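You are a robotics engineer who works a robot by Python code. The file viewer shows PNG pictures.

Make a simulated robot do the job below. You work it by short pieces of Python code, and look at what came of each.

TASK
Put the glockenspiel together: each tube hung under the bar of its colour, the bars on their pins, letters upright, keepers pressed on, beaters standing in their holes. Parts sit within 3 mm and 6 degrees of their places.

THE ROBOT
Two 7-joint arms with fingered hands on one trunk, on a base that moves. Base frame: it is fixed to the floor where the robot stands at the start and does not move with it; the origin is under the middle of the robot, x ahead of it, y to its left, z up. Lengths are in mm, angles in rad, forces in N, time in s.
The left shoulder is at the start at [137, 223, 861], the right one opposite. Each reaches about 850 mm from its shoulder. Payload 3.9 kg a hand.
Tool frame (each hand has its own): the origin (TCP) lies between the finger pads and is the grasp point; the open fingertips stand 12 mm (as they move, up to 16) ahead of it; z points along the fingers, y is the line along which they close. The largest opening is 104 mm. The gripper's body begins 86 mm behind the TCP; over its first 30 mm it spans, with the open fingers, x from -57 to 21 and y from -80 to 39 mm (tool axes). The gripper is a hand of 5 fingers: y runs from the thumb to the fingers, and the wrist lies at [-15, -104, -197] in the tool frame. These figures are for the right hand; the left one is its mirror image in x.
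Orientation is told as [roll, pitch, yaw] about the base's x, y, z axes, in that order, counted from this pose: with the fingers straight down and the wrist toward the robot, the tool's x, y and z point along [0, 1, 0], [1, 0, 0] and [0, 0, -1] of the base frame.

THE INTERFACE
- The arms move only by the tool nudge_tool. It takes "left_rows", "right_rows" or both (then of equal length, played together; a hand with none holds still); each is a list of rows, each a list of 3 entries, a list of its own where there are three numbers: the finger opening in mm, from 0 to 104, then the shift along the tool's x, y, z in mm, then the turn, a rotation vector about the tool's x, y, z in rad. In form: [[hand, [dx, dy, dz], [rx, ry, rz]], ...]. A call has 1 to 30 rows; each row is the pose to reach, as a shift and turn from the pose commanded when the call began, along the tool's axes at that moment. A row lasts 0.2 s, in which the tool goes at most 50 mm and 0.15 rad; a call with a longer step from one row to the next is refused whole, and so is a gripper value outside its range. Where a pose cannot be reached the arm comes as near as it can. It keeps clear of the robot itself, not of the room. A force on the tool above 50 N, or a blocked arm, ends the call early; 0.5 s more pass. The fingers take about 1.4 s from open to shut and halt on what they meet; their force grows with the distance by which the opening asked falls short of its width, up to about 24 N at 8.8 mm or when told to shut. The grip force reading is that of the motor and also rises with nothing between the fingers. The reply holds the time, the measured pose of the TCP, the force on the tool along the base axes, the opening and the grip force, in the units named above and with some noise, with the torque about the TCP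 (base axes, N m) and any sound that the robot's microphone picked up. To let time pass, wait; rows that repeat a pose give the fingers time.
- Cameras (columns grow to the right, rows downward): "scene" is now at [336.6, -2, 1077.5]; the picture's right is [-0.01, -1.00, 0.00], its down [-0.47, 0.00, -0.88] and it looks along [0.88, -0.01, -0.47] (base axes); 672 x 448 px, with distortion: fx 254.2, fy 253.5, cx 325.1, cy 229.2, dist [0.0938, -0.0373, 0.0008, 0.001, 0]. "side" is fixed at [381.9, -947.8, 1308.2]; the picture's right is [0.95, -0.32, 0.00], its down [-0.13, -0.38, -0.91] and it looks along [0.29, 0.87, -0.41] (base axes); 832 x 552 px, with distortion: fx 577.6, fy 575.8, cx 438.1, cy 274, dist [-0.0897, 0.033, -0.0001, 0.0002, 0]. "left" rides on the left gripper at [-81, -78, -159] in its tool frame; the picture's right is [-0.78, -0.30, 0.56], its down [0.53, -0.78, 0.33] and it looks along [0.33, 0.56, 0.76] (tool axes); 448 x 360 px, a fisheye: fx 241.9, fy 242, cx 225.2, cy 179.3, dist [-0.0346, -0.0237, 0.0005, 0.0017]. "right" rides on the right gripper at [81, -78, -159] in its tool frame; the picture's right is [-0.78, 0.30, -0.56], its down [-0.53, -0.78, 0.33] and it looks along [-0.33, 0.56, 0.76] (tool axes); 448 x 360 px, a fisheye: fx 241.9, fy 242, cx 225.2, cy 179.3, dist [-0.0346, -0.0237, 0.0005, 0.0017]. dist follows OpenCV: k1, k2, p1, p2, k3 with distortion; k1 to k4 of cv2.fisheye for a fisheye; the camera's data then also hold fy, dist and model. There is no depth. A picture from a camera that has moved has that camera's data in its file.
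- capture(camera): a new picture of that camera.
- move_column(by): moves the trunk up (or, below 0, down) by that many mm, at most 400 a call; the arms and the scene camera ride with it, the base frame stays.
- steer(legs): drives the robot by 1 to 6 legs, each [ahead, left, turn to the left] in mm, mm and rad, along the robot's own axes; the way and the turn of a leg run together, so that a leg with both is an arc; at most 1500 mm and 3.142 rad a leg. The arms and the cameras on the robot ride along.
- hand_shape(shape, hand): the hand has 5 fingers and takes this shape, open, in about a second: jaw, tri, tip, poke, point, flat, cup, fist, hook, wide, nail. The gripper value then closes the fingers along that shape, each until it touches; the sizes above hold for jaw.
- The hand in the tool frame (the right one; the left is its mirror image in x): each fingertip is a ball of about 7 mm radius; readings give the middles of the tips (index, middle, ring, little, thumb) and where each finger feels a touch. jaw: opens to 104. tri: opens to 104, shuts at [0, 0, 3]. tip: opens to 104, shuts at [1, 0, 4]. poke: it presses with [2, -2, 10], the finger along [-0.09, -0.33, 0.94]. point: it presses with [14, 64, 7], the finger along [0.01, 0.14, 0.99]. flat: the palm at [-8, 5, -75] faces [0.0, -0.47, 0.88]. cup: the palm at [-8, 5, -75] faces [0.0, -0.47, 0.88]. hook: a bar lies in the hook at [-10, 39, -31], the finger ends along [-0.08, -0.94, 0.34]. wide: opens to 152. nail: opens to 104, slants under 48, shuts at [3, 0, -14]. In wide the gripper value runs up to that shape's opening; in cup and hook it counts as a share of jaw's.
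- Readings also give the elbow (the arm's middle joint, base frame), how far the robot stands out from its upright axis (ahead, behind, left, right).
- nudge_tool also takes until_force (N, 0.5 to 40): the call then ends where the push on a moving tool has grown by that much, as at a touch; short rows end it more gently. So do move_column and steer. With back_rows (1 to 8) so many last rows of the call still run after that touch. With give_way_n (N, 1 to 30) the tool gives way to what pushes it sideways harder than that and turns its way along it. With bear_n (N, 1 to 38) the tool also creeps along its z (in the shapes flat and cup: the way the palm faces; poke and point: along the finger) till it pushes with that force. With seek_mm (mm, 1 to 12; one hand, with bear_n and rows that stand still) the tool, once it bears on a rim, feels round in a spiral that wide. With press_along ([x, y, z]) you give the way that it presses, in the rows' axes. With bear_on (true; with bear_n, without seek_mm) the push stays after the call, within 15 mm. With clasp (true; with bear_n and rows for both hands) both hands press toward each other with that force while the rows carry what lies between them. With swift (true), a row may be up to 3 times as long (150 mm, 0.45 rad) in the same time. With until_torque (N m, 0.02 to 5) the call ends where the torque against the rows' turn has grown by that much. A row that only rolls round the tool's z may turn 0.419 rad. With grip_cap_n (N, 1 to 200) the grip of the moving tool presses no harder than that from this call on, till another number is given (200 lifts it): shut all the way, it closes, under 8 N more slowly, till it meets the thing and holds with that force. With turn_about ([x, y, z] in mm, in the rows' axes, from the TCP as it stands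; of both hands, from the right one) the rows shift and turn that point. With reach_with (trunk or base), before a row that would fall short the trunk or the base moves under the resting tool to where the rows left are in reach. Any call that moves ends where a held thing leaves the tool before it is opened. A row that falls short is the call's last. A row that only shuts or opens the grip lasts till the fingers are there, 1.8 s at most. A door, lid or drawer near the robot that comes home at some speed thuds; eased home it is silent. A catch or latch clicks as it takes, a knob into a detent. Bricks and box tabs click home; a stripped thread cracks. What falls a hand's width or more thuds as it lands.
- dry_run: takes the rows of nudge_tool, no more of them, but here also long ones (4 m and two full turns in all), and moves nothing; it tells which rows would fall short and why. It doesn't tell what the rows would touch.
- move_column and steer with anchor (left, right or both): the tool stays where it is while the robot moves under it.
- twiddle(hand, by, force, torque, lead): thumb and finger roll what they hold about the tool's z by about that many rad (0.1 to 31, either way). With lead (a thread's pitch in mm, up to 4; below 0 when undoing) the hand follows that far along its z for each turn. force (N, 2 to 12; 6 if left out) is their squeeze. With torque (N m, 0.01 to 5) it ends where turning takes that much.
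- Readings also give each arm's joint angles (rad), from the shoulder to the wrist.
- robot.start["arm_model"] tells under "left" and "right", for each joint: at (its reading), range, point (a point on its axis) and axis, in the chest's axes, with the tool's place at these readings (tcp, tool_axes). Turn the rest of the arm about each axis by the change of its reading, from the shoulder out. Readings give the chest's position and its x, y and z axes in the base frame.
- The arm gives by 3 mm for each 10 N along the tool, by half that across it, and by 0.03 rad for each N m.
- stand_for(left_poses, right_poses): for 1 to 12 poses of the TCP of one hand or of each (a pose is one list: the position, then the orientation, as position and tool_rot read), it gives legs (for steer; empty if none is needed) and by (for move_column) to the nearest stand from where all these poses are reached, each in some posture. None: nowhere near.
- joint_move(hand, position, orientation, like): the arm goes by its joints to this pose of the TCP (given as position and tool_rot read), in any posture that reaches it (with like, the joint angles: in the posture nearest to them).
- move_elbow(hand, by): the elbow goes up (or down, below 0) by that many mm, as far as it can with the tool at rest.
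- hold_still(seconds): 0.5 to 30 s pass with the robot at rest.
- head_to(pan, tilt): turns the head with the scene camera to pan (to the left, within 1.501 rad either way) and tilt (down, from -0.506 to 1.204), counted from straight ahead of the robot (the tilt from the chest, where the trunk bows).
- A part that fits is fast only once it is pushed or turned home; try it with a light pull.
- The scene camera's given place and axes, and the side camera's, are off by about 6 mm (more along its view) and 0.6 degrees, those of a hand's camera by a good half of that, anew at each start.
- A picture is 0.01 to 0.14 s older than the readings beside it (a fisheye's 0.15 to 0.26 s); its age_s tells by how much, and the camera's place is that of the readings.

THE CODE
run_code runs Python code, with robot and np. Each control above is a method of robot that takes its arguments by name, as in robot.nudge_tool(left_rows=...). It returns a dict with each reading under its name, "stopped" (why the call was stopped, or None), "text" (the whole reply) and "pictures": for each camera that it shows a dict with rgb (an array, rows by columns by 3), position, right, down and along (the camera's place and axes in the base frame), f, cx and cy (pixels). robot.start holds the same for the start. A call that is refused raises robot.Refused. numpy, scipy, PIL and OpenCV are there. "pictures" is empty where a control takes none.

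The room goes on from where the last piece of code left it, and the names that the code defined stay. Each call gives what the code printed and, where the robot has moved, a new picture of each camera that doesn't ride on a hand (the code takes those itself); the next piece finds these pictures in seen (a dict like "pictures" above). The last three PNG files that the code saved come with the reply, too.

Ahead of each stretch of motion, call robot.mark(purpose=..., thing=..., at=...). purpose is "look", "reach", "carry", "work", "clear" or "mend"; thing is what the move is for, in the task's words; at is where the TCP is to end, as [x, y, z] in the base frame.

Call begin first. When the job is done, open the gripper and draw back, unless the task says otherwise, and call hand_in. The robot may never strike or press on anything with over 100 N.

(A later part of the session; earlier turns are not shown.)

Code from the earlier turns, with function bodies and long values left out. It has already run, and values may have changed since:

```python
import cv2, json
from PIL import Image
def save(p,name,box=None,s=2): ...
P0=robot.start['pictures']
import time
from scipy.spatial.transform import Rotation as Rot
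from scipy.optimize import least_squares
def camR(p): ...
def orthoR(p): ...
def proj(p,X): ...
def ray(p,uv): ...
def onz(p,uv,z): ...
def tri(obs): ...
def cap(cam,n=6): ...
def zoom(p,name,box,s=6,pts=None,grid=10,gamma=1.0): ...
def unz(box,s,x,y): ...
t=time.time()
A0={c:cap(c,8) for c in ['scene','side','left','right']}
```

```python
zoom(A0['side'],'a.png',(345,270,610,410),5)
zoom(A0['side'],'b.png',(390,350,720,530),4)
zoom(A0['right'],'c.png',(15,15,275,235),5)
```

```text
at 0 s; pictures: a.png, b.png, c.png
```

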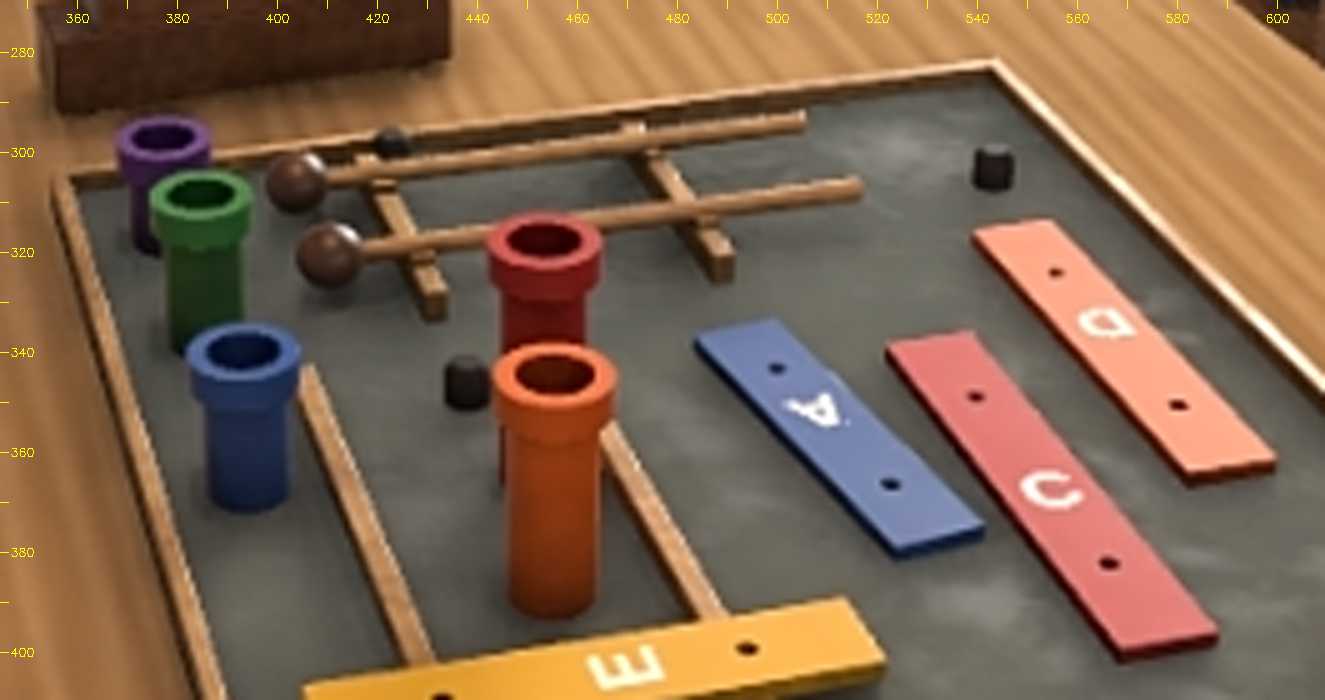

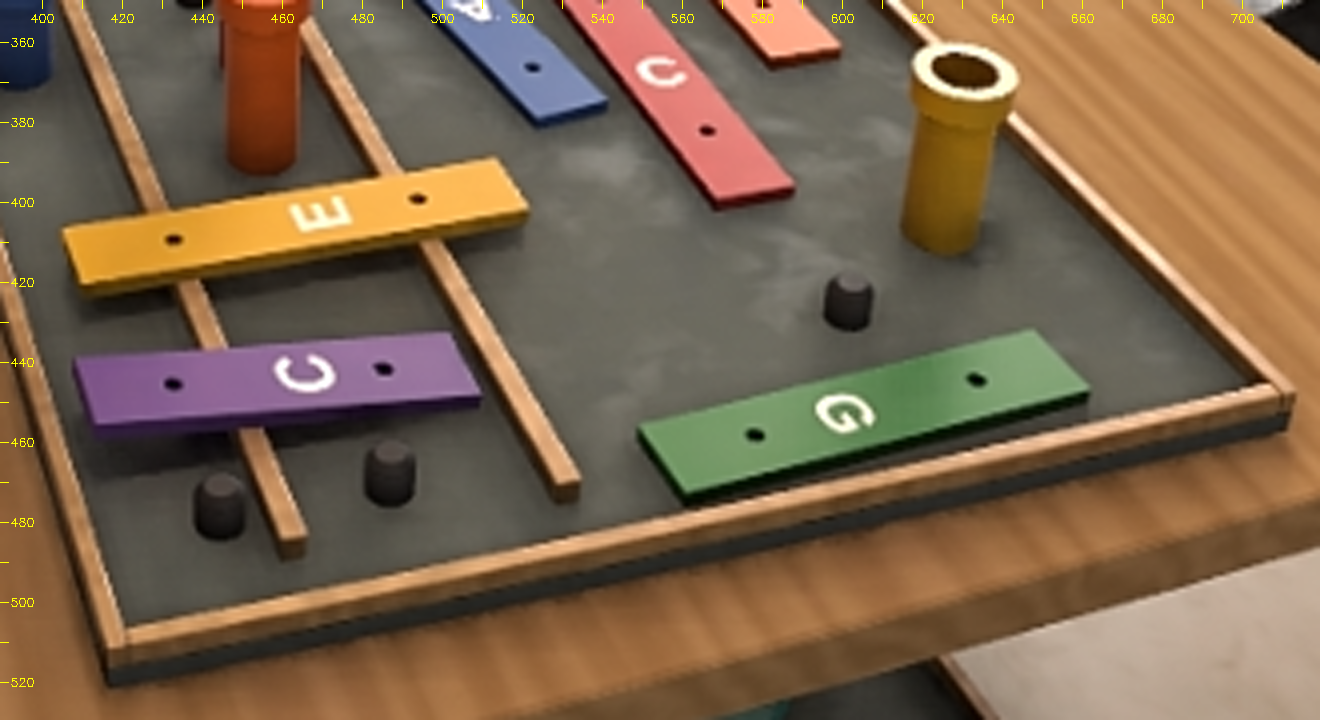

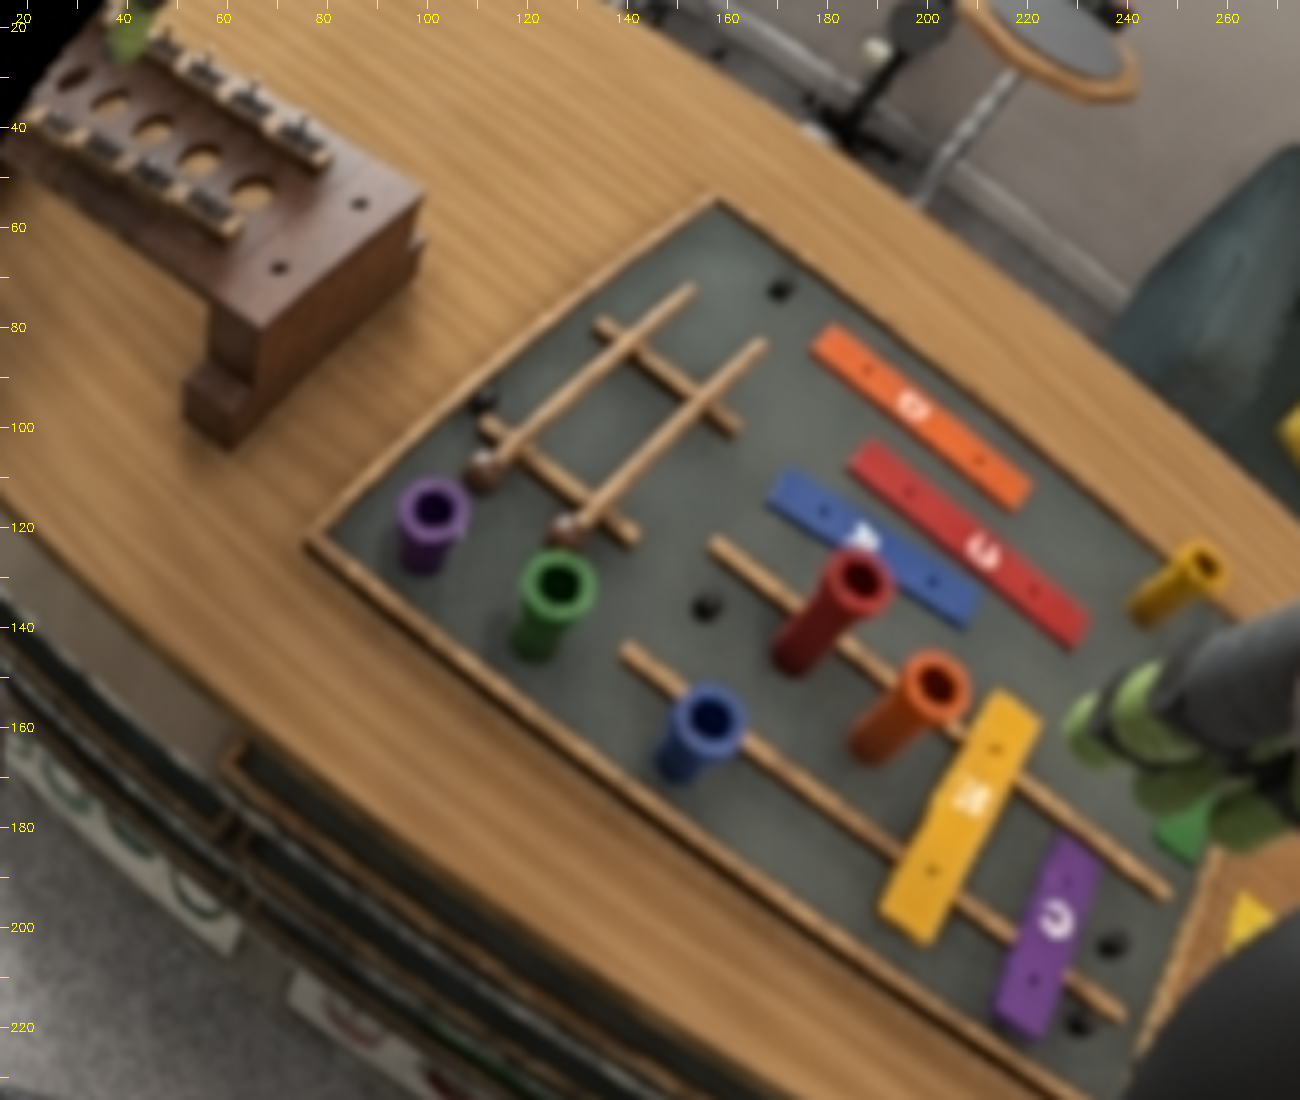

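```python
OBS={}
def add(cam,box,s,d):
    for k,(x,y) in d.items(): OBS.setdefault(k,{})[cam]=unz(box,s,x,y)
add('scene',(335,185),7,dict(D1=(551,217),D2=(846,222),R1=(849,311),A1=(802,408),A2=(1082,398),k1=(299,201),k2=(113,573),k3=(898,645),b1=(286,662),b2=(568,677),t1=(208,243),t2=(398,249),tP=(348,728),tG=(797,680),cNL=(44,988),cFL=(42,145)))
add('scene',(490,185),7,dict(tY=(355,54),tR=(166,313),tO=(537,400),tB=(313,753),Gf=(646,299),Gn=(916,448),Ef=(573,551),En=(944,832),Pf=(1084,693),k4=(525,328)))
add('side',(345,270),5,dict(tP=(163,136),tG=(201,192),tB=(243,351),tR=(544,239),tO=(554,375),b1=(296,182),b2=(329,256),t1=(806,121),t2=(862,186),k1=(993,168),k3=(466,382),D1=(1056,272),D2=(1178,405),R1=(976,396),R2=(1109,563),A1=(777,368),A2=(891,484),cNL=(53,178),cFL=(996,60)))
add('side',(390,350),4,dict(En=(174,239),Ef=(417,198),Pn=(173,384),Pf=(384,369),Gn=(755,434),Gf=(976,379),tY=(965,70),k4=(848,301),k5=(390,472),k6=(219,506)))
add('left',(280,10),5,dict(D1=(345,305),D2=(474,231),R1=(523,319),R2=(644,247),A1=(549,424),A2=(638,345),k1=(207,365),k2=(317,787),k3=(659,610),k4=(744,187),b1=(443,823),b2=(560,749),t1=(203,466),t2=(305,406),tP=(512,913),tG=(677,787),tR=(738,417),tY=(638,66),cFL=(28,405),cNL=(430,1102)))
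add('left',(140,150),6,dict(bhF=(841,215),bhN=(934,399),fp6=(621,279),fp5=(484,359),np6=(724,499),np5=(578,591),np2=(233,796),np1=(133,843),h6=(721,409),h5=(586,489),fFR=(851,95),fNR=(1056,471)))
add('right',(15,15),5,dict(bhF=(360,203),bhN=(279,268),h6=(253,194),h5=(200,161),h4=(153,129),h3=(110,102),h2=(73,77),fFR=(424,193),fNR=(260,326),k1=(780,291),k2=(483,400),k3=(706,607),k5=(1111,945),k6=(1078,1022),tP=(433,508),tG=(559,585),tB=(710,719),tR=(860,579),tO=(937,686),tY=(1205,565),D1=(867,369),D2=(979,460),R1=(909,492),R2=(1034,591),A1=(824,511),A2=(932,581),Ef=(995,749),En=(932,871),Pn=(1033,980),Pf=(1066,881),b1=(484,470),b2=(566,531),t1=(693,287),t2=(763,342)))
add('scene',(0,190),8,dict(fp1=(525,110),fp2=(799,112),fp3=(1076,118),np2=(343,421),np3=(713,405),np4=(1085,391),h1=(368,405),h2=(672,401),h3=(978,396)))
add('scene',(150,190),7,dict(fp4=(128,111),fp5=(371,112),fp6=(604,119),np5=(203,330),np6=(500,319),bhF=(890,261),bhN=(839,417),fFR=(1001,200),fNR=(929,524)))
add('side',(310,185),8,dict(h1=(412,153),h2=(448,198),h3=(485,246),h4=(523,297),h5=(564,352),h6=(609,411),bhN=(541,499),bhF=(784,471),fNR=(433,547),fFR=(930,486),np1=(253,97),np2=(293,137),np3=(334,183),np4=(376,232),np5=(425,284),np6=(476,343),fp1=(562,36),fp2=(594,78),fp3=(626,123),fp4=(663,173),fp6=(733,283)))
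def pert(p,d):
    # d: shift (camera axes), rotation (camera axes)
    R=orthoR(p); q=dict(p); q['position']=p['position']+R.T@d[:3]
    R2=Rot.from_rotvec(d[3:6]).as_matrix().T@R
    q['right'],q['down'],q['along']=R2; return q
cams=['scene','side','left','right']
names=[k for k in OBS if len(OBS[k])>=2]
X0=np.array([tri([(A0[c],uv) for c,uv in OBS[k].items()])[0] for k in names])
sig={'scene':[3,3,5,.006,.006,.006],'side':[3,3,5,.006,.006,.006],'left':[2,2,3,.004,.004,.004],'right':[2,2,3,.004,.004,.004]}
def res(v):
    r=[];X=v[24:].reshape(-1,3)
    for i,c in enumerate(cams):
        d=v[6*i:6*i+6]; q=pert(A0[c],d); r.append(d/np.array(sig[c]))
        idx=[j for j,k in enumerate(names) if c in OBS[k]]
        r.append(((proj(q,X[idx])-np.array([OBS[names[j]][c] for j in idx]))/0.3).ravel())
    return np.concatenate(r)
s=least_squares(res,np.r_[np.zeros(24),X0.ravel()],loss='soft_l1',x_scale='jac')
DC={c:s.x[6*i:6*i+6] for i,c in enumerate(cams)}
for c in cams: print(c,DC[c][:3],np.degrees(DC[c][3:]))
PT=dict(zip(names,s.x[24:].reshape(-1,3)))
B0={c:pert(A0[c],DC[c]) for c in cams}
for k in sorted(names): print(k,PT[k],{c:tuple(np.round(proj(B0[c],PT[k])[0]-uv,1).tolist()) for c,uv in OBS[k].items()})
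```

```text
scene [ 0.6  -0.32 -5.04] [-0.17 -0.02  0.39]
side [1.44 0.06 9.24] [-0.11  0.11  0.16]
left [-0.9   0.36  4.61] [ 0.11 -0.19 -0.12]
right [ 1.2   1.68 -0.87] [-0.2   0.2   0.01]
A1 [ 726.82 -229.87  836.43] {'scene': (0.1, -0.1), 'side': (-0.0, 0.1), 'left': (-0.1, -0.1), 'right': (-0.2, 0.1)}
A2 [ 731.47 -301.36  836.31] {'scene': (0.1, -0.1), 'side': (0.0, 0.1), 'left': (-0.0, 0.0), 'right': (-0.2, -0.1)}
D1 [ 841.17 -202.65  836.34] {'scene': (-0.1, 0.1), 'side': (0.0, -0.1), 'left': (-0.0, -0.1), 'right': (0.1, 0.3)}
D2 [ 835.23 -290.29  836.33] {'scene': (0.0, 0.2), 'side': (0.1, -0.1), 'left': (0.1, 0.0), 'right': (-0.1, -0.1)}
Ef [ 653.83 -372.11  845.26] {'scene': (-0.0, -0.2), 'side': (-0.1, 0.1), 'right': (-0.0, 0.1)}
En [ 571.51 -366.83  845.17] {'scene': (0.0, -0.0), 'side': (0.0, 0.0), 'right': (-0.1, -0.0)}
Gf [ 781.87 -501.62  836.55] {'scene': (-0.0, -0.1), 'side': (-0.0, 0.0)}
Gn [ 706.33 -499.64  836.39] {'scene': (0.0, 0.0), 'side': (0.0, -0.0)}
Pf [ 613.86 -440.1   839.31] {'scene': (-0.1, 0.1), 'side': (0.0, -0.1), 'right': (0.2, 0.3)}
Pn [ 548.44 -436.19  848.37] {'side': (0.0, -0.0), 'right': (-0.0, 0.0)}
R1 [ 778.16 -265.08  836.23] {'scene': (0.0, 0.1), 'side': (-0.1, 0.1), 'left': (-0.2, -0.1), 'right': (0.2, -0.1)}
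R2 [ 771.74 -358.08  836.33] {'side': (0.0, -0.1), 'left': (-0.0, -0.0), 'right': (-0.1, 0.2)}
b1 [614.08 -76.7  846.83] {'scene': (0.1, -0.1), 'side': (0.5, -0.1), 'left': (-0.1, 0.3), 'right': (-0.2, 0.8)}
b2 [ 610.19 -131.01  846.33] {'scene': (-0.1, -0.1), 'side': (0.4, -0.1), 'left': (0.2, 0.2), 'right': (-0.1, 1.8)}
bhF [661.49  63.79 906.14] {'left': (-0.1, 0.2), 'right': (0.0, 0.1), 'scene': (0.1, -0.0), 'side': (0.1, -0.0)}
bhN [601.72  63.57 906.37] {'left': (-0.1, 0.4), 'right': (-0.0, 0.1), 'scene': (0.2, -0.1), 'side': (0.1, 0.1)}
cFL [901.23 -47.28 837.36] {'scene': (0.1, -0.1), 'side': (-0.1, 0.1), 'left': (-0.2, -0.1)}
cNL [538.04 -23.04 840.53] {'scene': (0.2, 1.3), 'side': (-0.0, -3.0), 'left': (-0.7, -0.9)}
fFR [692.04  44.56 905.22] {'left': (0.4, -0.1), 'right': (0.1, -0.3), 'scene': (-0.3, -0.0), 'side': (-0.0, 0.1)}
fNR [569.86  43.54 905.89] {'left': (-0.2, -0.3), 'right': (0.1, 0.4), 'scene': (-0.0, -0.0), 'side': (-0.7, 0.0)}
fp1 [675.17 348.22 937.92] {'scene': (-0.0, -0.0), 'side': (-0.0, 0.0)}
fp2 [673.76 302.74 937.92] {'scene': (0.0, 0.0), 'side': (0.0, -0.1)}
fp3 [671.55 256.51 937.72] {'scene': (-0.0, -0.0), 'side': (-0.0, 0.0)}
fp4 [670.55 212.07 936.45] {'scene': (-0.0, -0.0), 'side': (-0.0, 0.0)}
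fp5 [665.69 163.45 938.24] {'left': (0.2, -0.1), 'scene': (-0.2, -0.0)}
fp6 [664.44 118.05 936.92] {'left': (0.0, 0.0), 'scene': (0.0, 0.2), 'side': (0.1, -0.3)}
h1 [628.75 347.69 906.98] {'scene': (-0.0, -0.0), 'side': (-0.0, 0.1)}
h2 [630.12 303.01 906.42] {'right': (0.0, 0.3), 'scene': (-0.0, -0.1), 'side': (0.1, 0.1)}
h3 [630.37 256.82 906.39] {'right': (0.1, -0.1), 'scene': (0.0, 0.0), 'side': (-0.1, 0.1)}
h4 [630.08 208.68 906.97] {'right': (0.1, -0.1), 'side': (-0.1, 0.1)}
h5 [630.38 163.15 906.47] {'left': (0.0, -0.1), 'right': (-0.1, -0.6), 'side': (-0.1, 0.2)}
h6 [630.91 116.91 906.3 ] {'left': (0.1, -0.1), 'right': (-0.1, -0.5), 'side': (-0.1, 0.2)}
k1 [ 857.34 -127.47  835.96] {'scene': (0.0, -0.2), 'side': (-0.1, 0.3), 'left': (-0.0, 0.2), 'right': (0.2, -0.4)}
k2 [657.39 -46.6  836.65] {'scene': (-0.1, -0.1), 'left': (0.0, 0.0), 'right': (0.1, 0.4)}
k3 [ 631.58 -207.05  836.96] {'scene': (-0.1, -0.0), 'side': (0.0, 0.0), 'left': (0.3, 0.2), 'right': (0.2, -0.2)}
k4 [ 765.76 -456.56  836.67] {'scene': (-0.0, -0.1), 'side': (-0.0, 0.0), 'left': (0.1, 0.0)}
k5 [ 599.5  -478.57  836.18] {'side': (-0.1, 0.1), 'right': (0.1, -0.4)}
k6 [ 549.21 -474.73  835.36] {'side': (-0.1, 0.0), 'right': (0.1, -0.2)}
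np1 [584.24 352.48 927.27] {'left': (0.0, 0.1), 'side': (0.1, -0.0)}
np2 [585.55 301.07 929.64] {'left': (-0.4, -0.0), 'scene': (0.1, 0.0), 'side': (-0.5, 0.0)}
np3 [589.8  256.61 929.07] {'scene': (0.0, 0.0), 'side': (0.0, -0.0)}
np4 [591.93 208.93 929.43] {'scene': (0.0, 0.0), 'side': (0.0, -0.0)}
np5 [595.94 164.4  928.82] {'left': (0.2, -0.0), 'scene': (-0.1, -0.0), 'side': (0.1, -0.0)}
np6 [599.09 117.74 928.43] {'left': (0.1, 0.1), 'scene': (-0.0, 0.1), 'side': (0.2, -0.2)}
t1 [801.3  -89.11 847.36] {'scene': (0.1, 0.4), 'side': (0.1, -0.5), 'left': (-0.0, 0.0), 'right': (-0.1, 0.1)}
t2 [ 797.18 -143.57  847.31] {'scene': (0.1, 0.2), 'side': (-0.0, -0.1), 'left': (-0.1, 0.0), 'right': (0.1, -0.0)}
tB [ 554.14 -235.4   878.76] {'scene': (-0.0, 0.0), 'side': (-0.0, -0.0), 'right': (0.1, 0.0)}
tG [ 563.63 -146.45  884.9 ] {'scene': (0.0, -0.0), 'side': (-0.1, 0.2), 'left': (0.1, -0.1), 'right': (-0.2, -0.3)}
tO [ 620.96 -313.73  902.55] {'scene': (0.1, 0.2), 'side': (0.2, -0.1), 'right': (-0.1, -0.1)}
tP [567.37 -75.93 871.28] {'scene': (-0.1, -0.2), 'side': (-0.0, 0.1), 'left': (0.1, 0.1), 'right': (0.1, 0.1)}
tR [ 638.55 -256.92  911.84] {'scene': (-0.0, -0.0), 'side': (0.1, 0.0), 'left': (0.2, 0.0), 'right': (-0.0, -0.0)}
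tY [ 819.14 -429.26  894.8 ] {'scene': (-0.0, 0.1), 'side': (-0.1, 0.1), 'left': (-0.2, -0.3), 'right': (0.1, 0.1)}
at 0 s; pictures: none, as the robot has not moved
```

```python
def rect(p,x0,x1,y0,y1,z,s=3,grid=20,gamma=1.0):
    # picture: up=+x, right=-y
    xs=np.arange(x1,x0,-1/s); ys=np.arange(y1,y0,-1/s)
    X,Y=np.meshgrid(xs,ys,indexing='ij')
    Z=z(X,Y) if callable(z) else np.full_like(X,z)
    uv=proj(p,np.stack([X.ravel(),Y.ravel(),Z.ravel()],1)).astype(np.float32).reshape(X.shape+(2,))
    im=cv2.remap(p['rgb'],uv[...,0],uv[...,1],cv2.INTER_CUBIC)
    if gamma!=1: im=(255*(im/255.)**gamma).astype(np.uint8)
    if grid:
        for x in np.arange(np.ceil(x0/grid)*grid,x1,grid):
            r=int(round((x1-x)*s)); cv2.line(im,(0,r),(8,r),(255,255,0),1); cv2.putText(im,'%d'%x,(10,r+4),0,0.4,(255,255,0),1)
        for y in np.arange(np.ceil(y0/grid)*grid,y1,grid):
            c=int(round((y1-y)*s)); cv2.line(im,(c,0),(c,8),(255,255,0),1); cv2.putText(im,'%d'%y,(c-14,20),0,0.4,(255,255,0),1)
    return im
def sv(im,name): Image.fromarray(im).save(name)
sv(rect(B0['side'],490,910,-560,-10,836.3,2.4),'a.png')
sv(rect(B0['left'],690,880,-400,-140,836.3,4),'b.png')
print(onz(B0['left'],[[158,342],[300,322],[400,262]],820))
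print(onz(B0['left'],[[347,355],[352,335],[365,313],[390,298],[415,294],[438,300]],200))
print(onz(B0['right'],[[0,237],[30,236],[55,255],[68,280],[73,300]],200))
for h in [50,100,150,250,300]:
    print(h,onz(B0['left'],[[365,313],[390,298],[415,294]],h).ravel(),onz(B0['right'],[[30,236],[55,255],[68,280]],h).ravel())
```

```text
[[478.83 541.49 820.  ]
 [441.47 150.15 820.  ]
 [452.96 -55.26 820.  ]]
[[ 132.74  222.99  200.  ]
 [ 223.03  173.97  200.  ]
 [ 294.52   89.78  200.  ]
 [ 296.83  -32.24  200.  ]
 [ 242.   -141.76  200.  ]
 [ 135.11 -237.77  200.  ]]
[[ 140.06  223.06  200.  ]
 [ 251.27   76.    200.  ]
 [ 250.72  -74.11  200.  ]
 [ 182.25 -175.58  200.  ]
 [ 107.27 -230.46  200.  ]]
50 [ 268.14  102.94   50.    270.78  -36.49   50.    208.12 -161.62   50.  ] [ 246.77  113.16   50.    246.14  -56.9    50.    168.56 -171.88   50.  ]
100 [ 276.93   98.55  100.    279.46  -35.07  100.    219.41 -155.    100.  ] [ 248.27  100.77  100.    247.67  -62.64  100.    173.12 -173.11  100.  ]
150 [ 285.73   94.17  150.    288.15  -33.66  150.    230.7  -148.38  150.  ] [ 249.77   88.39  150.    249.19  -68.37  150.    177.69 -174.35  150.  ]
250 [ 303.32   85.4   250.    305.52  -30.83  250.    253.29 -135.13  250.  ] [ 252.78   63.61  250.    252.25  -79.84  250.    186.81 -176.82  250.  ]
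300 [ 312.12   81.01  300.    314.21  -29.41  300.    264.58 -128.51  300.  ] [ 254.28   51.22  300.    253.78  -85.57  300.    191.37 -178.05  300.  ]
at 0 s; pictures: a.png, b.png
```

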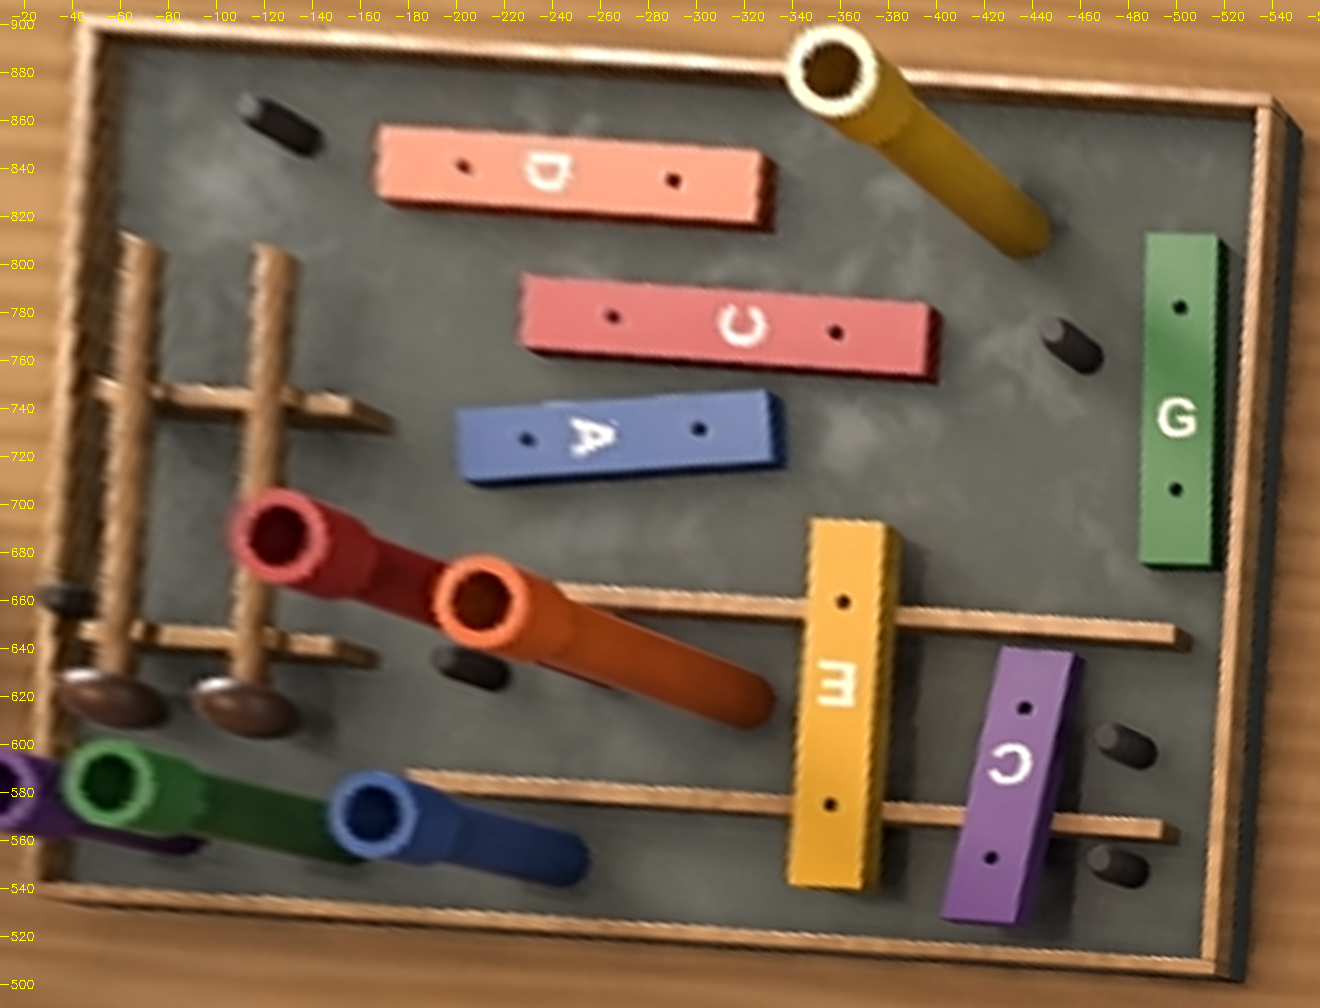

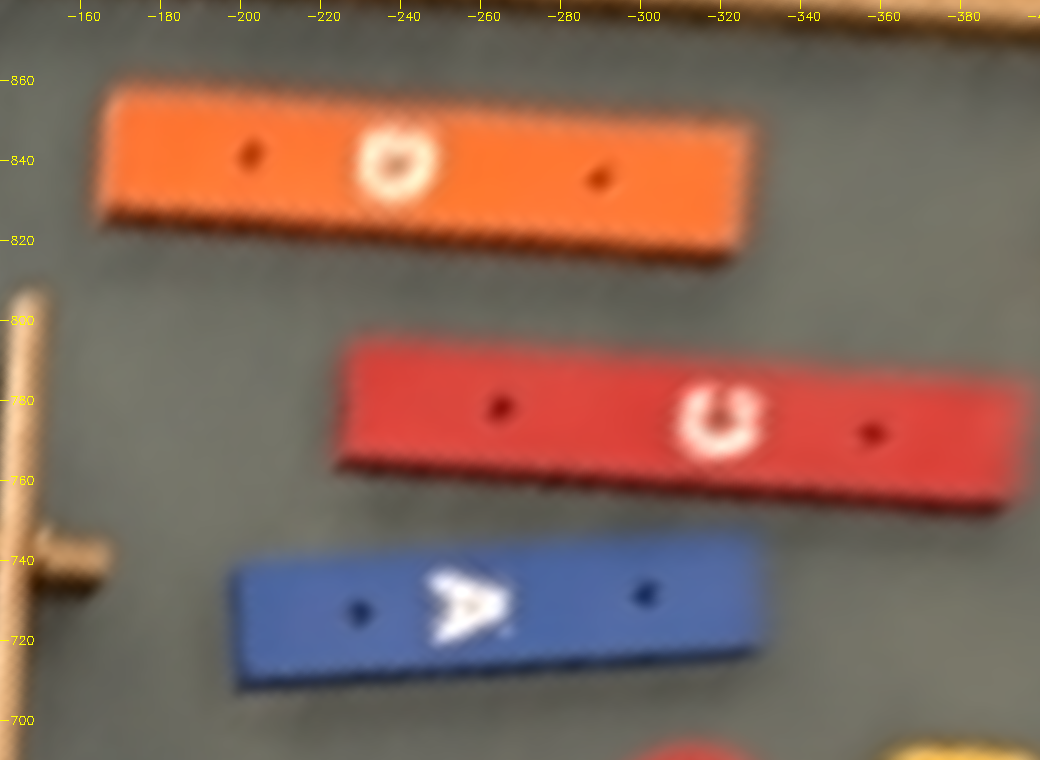

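```python
AM=robot.start['arm_model']
R0=np.array([[0,1,0],[1,0,0],[0,0,-1]],float).T  # columns: tool axes in base
def rpy2R(r): return Rot.from_euler('xyz',r).as_matrix()@R0
def R2rpy(R): return Rot.from_matrix(R@R0.T).as_euler('xyz')
def Ryaw(a,pitch=0,roll=0): return rpy2R([np.radians(roll),np.radians(pitch),np.radians(a)])
def rodr(a,t):
    K=np.array([[0,-a[2],a[1]],[a[2],0,-a[0]],[-a[1],a[0],0]]); return np.eye(3)+np.sin(t)*K+(1-np.cos(t))*K@K
ARM={}
for h in ['left','right']:
    m=AM[h]; ax=np.array(m['axis'],float); ax/=np.linalg.norm(ax,axis=1)[:,None]
    T=np.array(m['tool_axes'],float).T; U,S,Vt=np.linalg.svd(T)
    ARM[h]=dict(at=np.array(m['at']),rng=np.array(m['range']),pt=np.array(m['point'],float),ax=ax,tcp=np.array(m['tcp'],float),R=U@Vt)
def fk(h,q):
    a=ARM[h];R=np.eye(3);t=np.zeros(3);pts=[];axs=[]
    for i in range(7):
        pts.append(R@a['pt'][i]+t);axs.append(R@a['ax'][i])
        Ri=rodr(a['ax'][i],q[i]-a['at'][i]); t=t+R@(a['pt'][i]-Ri@a['pt'][i]); R=R@Ri
    return R@a['tcp']+t,R@a['R'],np.array(pts),np.array(axs)
def ik(h,p,R,q0,iters=80,margin=0.05):
    a=ARM[h];q=np.array(q0,float);lo=a['rng'][:,0]+margin;hi=a['rng'][:,1]-margin;q=np.clip(q,lo,hi)
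    for _ in range(iters):
        P,Rc,pts,axs=fk(h,q)
        e=np.r_[(p-P)/200,Rot.from_matrix(R@Rc.T).as_rotvec()]
        if np.linalg.norm(e)<1e-3: return q,True
        J=np.vstack([np.cross(axs,P-pts).T/200,axs.T]); w=np.ones(7)
        for k in range(3):
            Jw=J*w; dq=w*(Jw.T@np.linalg.solve(Jw@Jw.T+0.003*np.eye(6),e))
            bad=((q<=lo)&(dq<0))|((q>=hi)&(dq>0))
            if not bad.any(): break
            w[bad]=0
        dq*=min(1,0.4/np.abs(dq).max()) if np.abs(dq).max()>0 else 1
        q=np.clip(q+dq,lo,hi)
    return q,False
S=robot.start
C=np.array(S['chest axes']).T; cp=np.array(S['chest position'])
for h in ['left','right']:
    P,R,pts,axs=fk(h,S[h+'_joint angles']); print(h,cp+C@P,R2rpy(C@R)); print(cp+pts@C.T)
    for q3 in [0.035,0.3,0.6,1.0,1.5,2.0,2.5]:
        q=np.array(S[h+'_joint angles']);q[3]=q3; pts=fk(h,q)[2]; print(q3,np.linalg.norm(pts[5]-pts[1]).round(),end='; ')
    print()
    print(fk(h,np.zeros(7))[2])
def pose(x,y,z,yaw): return [x,y,z,0,0,float(np.radians(yaw))]
Rp=[pose(744,-500,838,88),pose(630,303,932,90),pose(838,-246,838,-4),pose(612,-370,845,-94),pose(581,-438,845,-93),pose(630,349,920,50),pose(677,349,945,50),pose(819,-429,885,-10)]
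Lp=[pose(775,-311,838,-4),pose(630,349,932,-90)]
for kw in [dict(right_poses=Rp),dict(right_poses=Rp,left_poses=Lp),dict(left_poses=Lp),dict(right_poses=Rp[1:]),dict(right_poses=Rp[1:],left_poses=Lp)]:
    try: print(robot.stand_for(**kw)['text'])
    except Exception as e: print('ERR',e)
```

```text
left [ 551.27   78.21 1098.92] [-0. -0.  0.]
[[ 136.23  153.22  860.67]
 [ 136.19  222.72  860.64]
 [ 207.21  248.62  923.49]
 [ 370.96  291.63 1079.51]
 [ 404.56  236.28 1154.06]
 [ 446.26   93.28 1295.85]
 [ 479.47   93.31 1252.05]]
0.035 631.0; 0.3 629.0; 0.6 614.0; 1.0 572.0; 1.5 489.0; 2.0 375.0; 2.5 238.0; 
[[  37.5   154.3    -0.3 ]
 [  37.54  223.8    -0.3 ]
 [  37.82  223.69  -98.61]
 [  58.42  223.48 -327.93]
 [  38.72  223.38 -424.69]
 [  39.29  223.17 -630.34]
 [  39.41  223.14 -685.31]]
right [ 359.94 -283.74 1169.71] [ 0. -0.  0.]
[[ 136.24 -153.88  860.62]
 [ 136.28 -223.39  860.64]
 [ 122.38 -282.45  937.91]
 [ 101.78 -408.61 1129.4 ]
 [ 146.9  -383.51 1213.59]
 [ 254.99 -298.89 1366.67]
 [ 288.16 -298.9  1322.84]]
0.035 631.0; 0.3 629.0; 0.6 614.0; 1.0 572.0; 1.5 489.0; 2.0 375.0; 2.5 238.0; 
[[  37.4  -152.8    -0.1 ]
 [  37.42 -222.3    -0.03]
 [  37.63 -222.44  -98.28]
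 [  58.31 -222.63 -327.59]
 [  38.64 -222.66 -424.37]
 [  39.26 -222.85 -629.99]
 [  39.38 -222.95 -684.96]]
legs: [[150.0, -150.0, 0.0], [0.0, 0.0, 1.047]]
by: 100.0
legs: None
by: None
legs: [[150.0, -75.0, 0.0], [0.0, 0.0, -0.524]]
by: 100.0
legs: [[150.0, 0.0, 0.0], [0.0, 0.0, 0.524]]
by: 0.0
legs: None
by: None
at 0 s; pictures: scene, side
```

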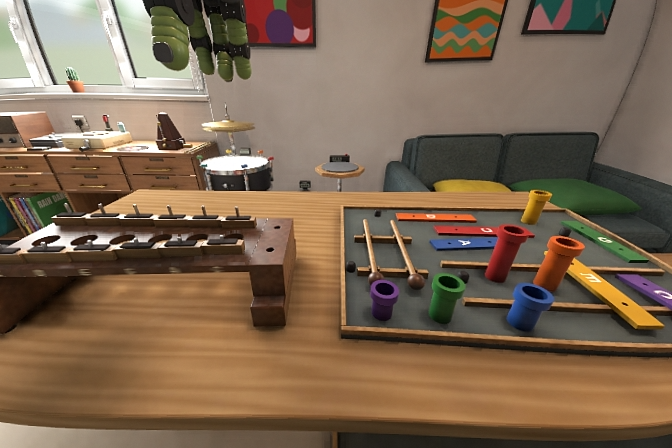

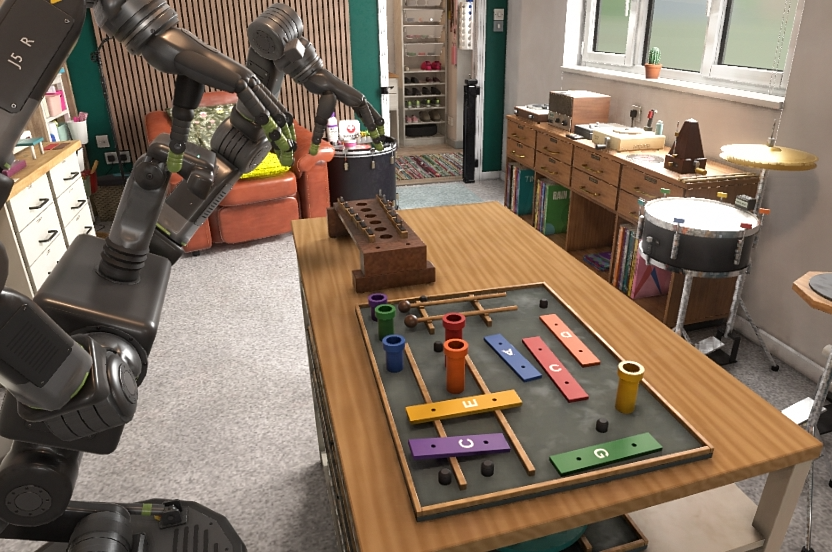

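```python
rng=np.random.default_rng(0)
def chestT(bx,by,hd,cx,cz,pitch):
    Rz=Rot.from_euler('z',hd,degrees=True).as_matrix()
    return np.array([bx,by,0])+Rz@np.array([cx,0,cz]), Rz@Rot.from_euler('y',pitch,degrees=True).as_matrix()
def analytic(h,p,R,cp,C,n=36):
    # sweep of the elbow: returns list of (angle of joint 6, elbow in base, extension)
    a=ARM[h]; wl=a['R'].T@(a['pt'][5]-a['tcp']); hl=-a['R'].T@a['ax'][6]*(1 if h=='left' else -1)
    W=p+R@wl; hx=R@hl; Sh=cp+C@a['pt'][1]; d=np.linalg.norm(W-Sh)
    if d>628: return d,None
    L1,L2=328.,303.; u=(W-Sh)/d; l=(L1**2-L2**2+d*d)/(2*d); r=np.sqrt(L1**2-l*l)
    dn=np.array([0,0,-1.])-u*(-u[2]); dn/=np.linalg.norm(dn); out=np.cross(dn,u)*(1 if h=='right' else -1)
    res=[]
    for ph in [30,60,90,120]:
        E=Sh+u*l+r*(np.cos(np.radians(ph))*dn+np.sin(np.radians(ph))*out)
        f=(W-E)/L2; res.append(np.degrees(np.arccos(f@hx)))
    return d,np.round(res)
tests={'G pick':('right',(744,-500,838),88),'D place':('right',(630,303,932),90),'D pick':('right',(838,-246,838),-4),'E pick':('right',(612,-370,845),-94),'Cp pick':('right',(581,-438,845),-93),
'Cp place':('right',(630,117,932),90),'k pin1':('right',(677,349,945),50),'tY':('right',(819,-429,885),-10),'tP':('right',(567,-76,865),20),'tB':('right',(554,-235,870),0),'Cr pickR':('right',(775,-311,838),176),'Cr placeR':('right',(630,349,932),90),'Cr pickL':('left',(775,-311,838),-4),'Cr placeL':('left',(630,349,932),-90)}
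for st in [(170,-40,0,50,1080,12),(170,-100,20,50,1080,12),(170,-120,40,50,1080,12),(170,-120,40,0,1240,0),(170,-40,0,0,1240,0)]:
    cp_,C_=chestT(*st); print(st,cp_+C_@ARM['right']['pt'][1])
    print('  '+'; '.join('%s %d %s'%((k,)+analytic(h,np.array(p,float),Ryaw(y),cp_,C_)) for k,(h,p,y) in tests.items()))
zoom(A0['side'],'a.png',(0,380,420,552),3,grid=20)
zoom(A0['right'],'b.png',(0,100,280,360),4,grid=20,gamma=0.7)
```

```text
(170, -40, 0, 50, 1080, 12) [ 256.58 -262.3  1072.22]
  G pick 606 [113. 105.  97.  91.]; D place 605 [78. 70. 61. 54.]; D pick 477 [89. 79. 63. 45.]; E pick 349 [147. 141. 120.  95.]; Cp pick 324 [142. 137. 117.  92.]; Cp place 479 [98. 79. 59. 41.]; k pin1 640 None; tY 485 [90. 77. 60. 41.]; tP 256 [120. 106.  85.  62.]; tB 193 [125. 108.  86.  62.]; Cr pickR 626 [130. 127. 123. 120.]; Cr placeR 641 None; Cr pickL 630 None; Cr placeL 476 [126. 106.  89.  77.]
(170, -100, 20, 50, 1080, 12) [ 327.39 -279.28 1072.22]
  G pick 539 [120. 104.  89.  78.]; D place 576 [82. 71. 59. 47.]; D pick 407 [98. 87. 70. 50.]; E pick 278 [157. 148. 123.  96.]; Cp pick 251 [150. 143. 120.  93.]; Cp place 435 [101.  80.  58.  36.]; k pin1 617 [72. 68. 63. 56.]; tY 413 [99. 84. 64. 41.]; tP 212 [131. 118.  97.  74.]; tB 125 [138. 121.  98.  75.]; Cr pickR 554 [146. 133. 118. 105.]; Cr placeR 615 [73. 67. 60. 54.]; Cr pickL 657 None; Cr placeL 568 [124. 110.  98.  90.]
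(170, -120, 40, 50, 1080, 12) [ 379.22 -234.64 1072.22]
  G pick 529 [125. 108.  92.  81.]; D place 511 [91. 76. 58. 41.]; D pick 355 [101.  88.  70.  49.]; E pick 229 [155. 148. 123.  95.]; Cp pick 217 [145. 138. 117.  91.]; Cp place 367 [107.  84.  58.  34.]; k pin1 554 [90. 82. 70. 55.]; tY 385 [101.  83.  62.  38.]; tP 144 [140. 127. 105.  81.]; tB 72 [137. 114.  92.  71.]; Cr pickR 507 [153. 135. 117. 101.]; Cr placeR 550 [85. 73. 58. 44.]; Cr pickL 702 None; Cr placeL 654 None
(170, -120, 40, 0, 1240, 0) [ 341.54 -266.25 1240.  ]
  G pick 572 [106.  93.  81.  71.]; D place 566 [68. 57. 43. 30.]; D pick 441 [72. 66. 56. 44.]; E pick 328 [125. 123. 109.  88.]; Cp pick 310 [115. 116. 105.  88.]; Cp place 426 [83. 65. 43. 21.]; k pin1 603 [62. 57. 50. 41.]; tY 434 [75. 64. 49. 33.]; tP 262 [90. 91. 87. 79.]; tB 204 [77. 80. 83. 85.]; Cr pickR 577 [127. 117. 105.  93.]; Cr placeR 604 [61. 53. 44. 36.]; Cr pickL 745 None; Cr placeL 709 None
(170, -40, 0, 0, 1240, 0) [ 207.4 -262.3 1240. ]
  G pick 677 None; D place 645 None; D pick 563 [58. 53. 43. 32.]; E pick 443 [118. 116. 103.  84.]; Cp pick 420 [113. 112. 100.  82.]; Cp place 528 [79. 64. 47. 32.]; k pin1 673 None; tY 554 [63. 54. 43. 29.]; tP 348 [82. 76. 67. 55.]; tB 297 [82. 77. 69. 60.]; Cr pickR 704 None; Cr placeR 678 None; Cr pickL 693 None; Cr placeL 525 [113.  96.  80.  67.]
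at 0 s; pictures: a.png, b.png
```

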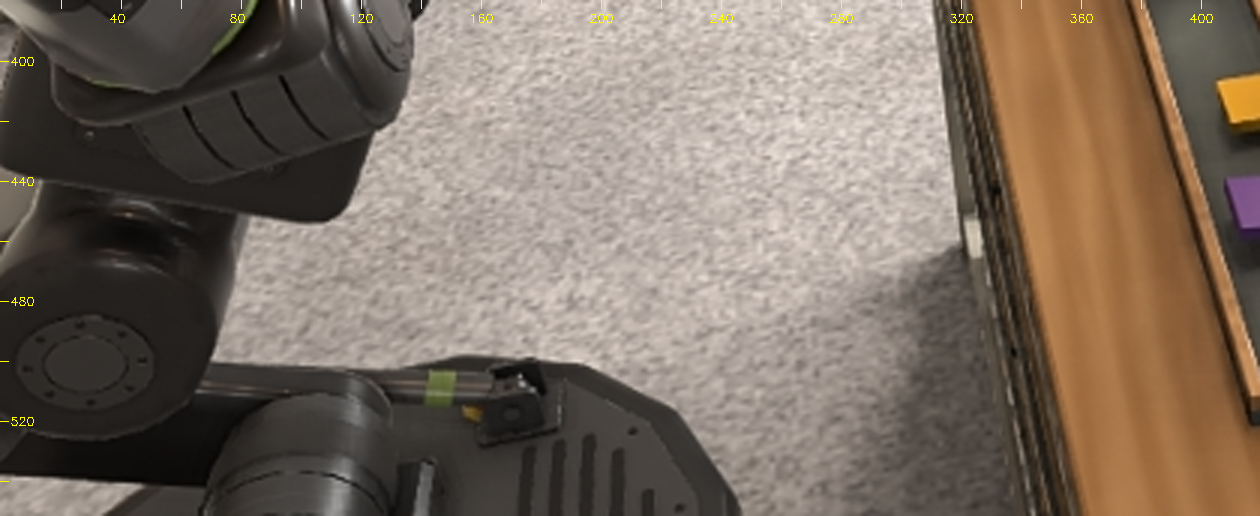

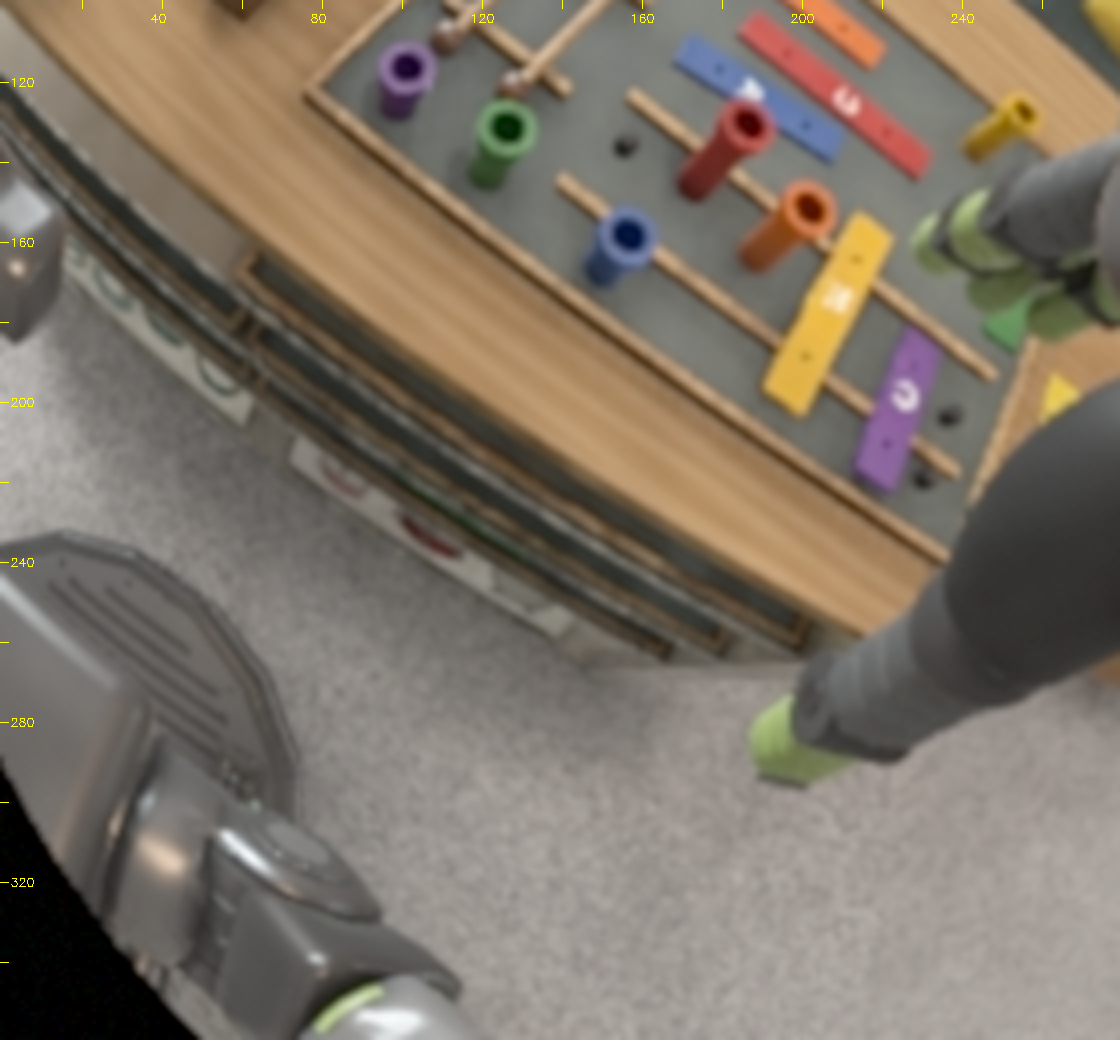

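```python
print(onz(A0['right'],[[45,215],[100,245],[145,266]],0), onz(B0['side'],[[312,380],[340,550]],0))
print(onz(B0['side'],[[30,300],[90,245]],0))
def show(r,h='right'):
    print('t',r['clock'],'stop',r['stopped'],'pos',r[h+'_position'],'rpy',np.degrees(r[h+'_tool_rot']).round(1),'F',r[h+'_force'],'M',r[h+'_moment'],'w',r[h+'_grip_width'],'gf',r[h+'_grip_force'])
robot.mark(purpose='reach',thing='tubes',at=[365,-286,1168])
r=robot.move_column(by=310,anchor='both'); print(r['text'])
```

```text
[[ 398.52  108.71    0.  ]
 [ 435.28 -243.52    0.  ]
 [ 456.41 -518.37    0.  ]] [[ 517.51 1018.09    0.  ]
 [ 480.39  178.24    0.  ]]
[[-813.04 2207.42    0.  ]
 [-673.93 3005.56   -0.  ]]
clock: 5.0
left_position: [555.1, 77.2, 1095.2]
left_tool_rot: [0.003, 0.003, 0.001]
left_force: [-0.8, -0.2, -0.1]
left_moment: [0.0, 0.01, 0.0]
left_grip_width: 103.7
left_grip_force: 0.2
left_shape: jaw
left_fingertips: [[-6.2, 57.4, 3.5], [10.4, 59.4, 3.7], [27.9, 60.8, 0.5], [43.0, 57.5, -19.0], [0.2, -59.1, 2.0]]
left_joint angles: [1.733, 0.49, -1.538, 1.634, 1.119, -1.403, 1.173]
left_elbow: [309.7, 359.0, 1260.9]
right_position: [364.7, -284.3, 1168.3]
right_tool_rot: [0.002, 0.003, 0.0]
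right_force: [-1.0, -0.3, -0.7]
right_moment: [-0.02, 0.01, 0.03]
right_grip_width: 103.8
right_grip_force: 0.0
right_shape: jaw
right_fingertips: [[5.9, 57.4, 3.2], [-10.4, 59.2, 3.1], [-28.7, 59.0, 0.3], [-42.8, 57.0, -18.9], [0.3, -58.7, 1.5]]
right_joint angles: [0.024, 2.142, 0.316, 2.293, 1.682, -0.986, 0.96]
right_elbow: [31.8, -497.9, 1398.6]
trunk travel left (down, up): [-335.0, 56.0]
robot x, y, heading: [-3.7, 1.9, -0.0]
stands out: [631.0, 347.0, 423.0, 577.0]
chest position: [-24.8, -2.4, 1217.6]
chest axes: [[0.9999, 0.0, -0.0146], [0.0, 1.0, 0.001], [0.0146, -0.001, 0.9999]]
head pan, tilt: [-0.012, 0.021]
at 5 s; pictures: scene, side
```

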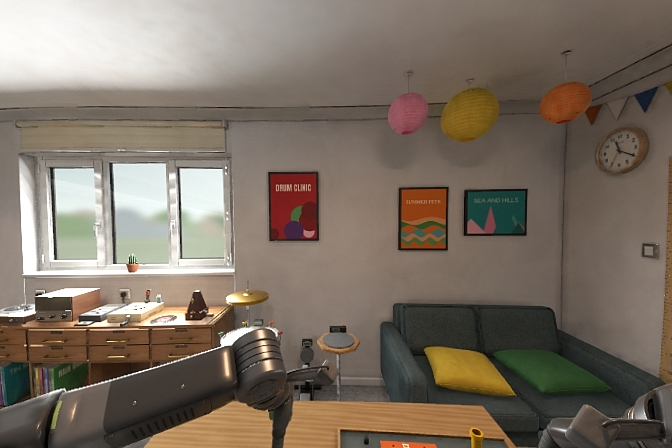

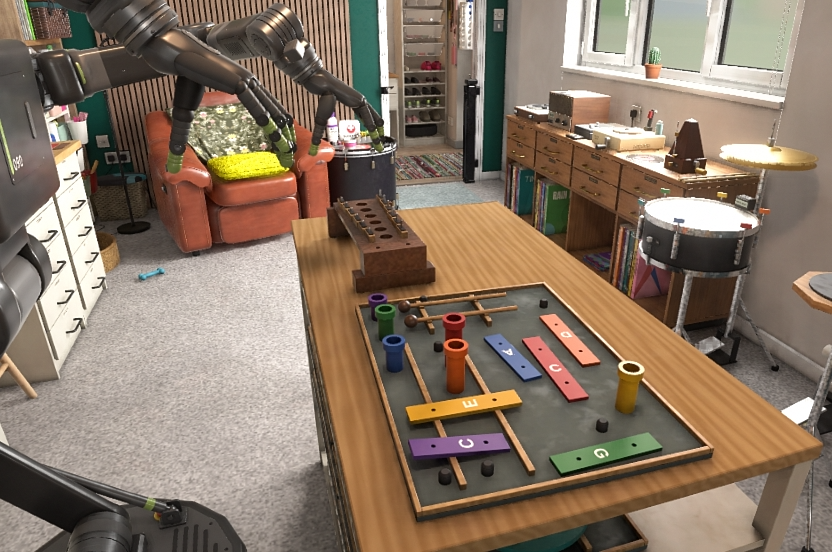

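```python
zoom(A0['side'],'a.png',(280,200,400,552),3,grid=20,gamma=0.7)
print(tri([(B0['right'],np.array([60,165.])),(B0['scene'],np.array([333,433.]))]))
print('table edge',onz(B0['side'],[[293,220],[308,300],[330,420],[353,545]],820))
pts=[]
for x in [400,450]:
    for y in np.arange(-600,500,20): pts.append([x,y,0])
pts=np.array(pts,float)
circ=np.array([[-3.7+260*np.cos(a),1.9+260*np.sin(a),100] for a in np.linspace(-1.5,1.5,40)])
zoom(B0['right'],'b.png',(0,100,280,360),4,grid=20,gamma=0.7,pts=proj(B0['right'],np.vstack([pts,circ])))
zoom(B0['left'],'c.png',(140,200,448,360),4,grid=20,gamma=0.7,pts=proj(B0['left'],np.vstack([pts,circ])))
```

```text
(array([481.42, -18.03, 714.57]), [array([ 0.9, -4.8]), array([ 4.6, 13.7])])
table edge [[ 482.25  546.49  820.  ]
 [ 462.11   55.28  820.  ]
 [ 445.18 -314.11  820.  ]
 [ 434.68 -522.81  820.  ]]
at 5 s; pictures: a.png, b.png, c.png
```

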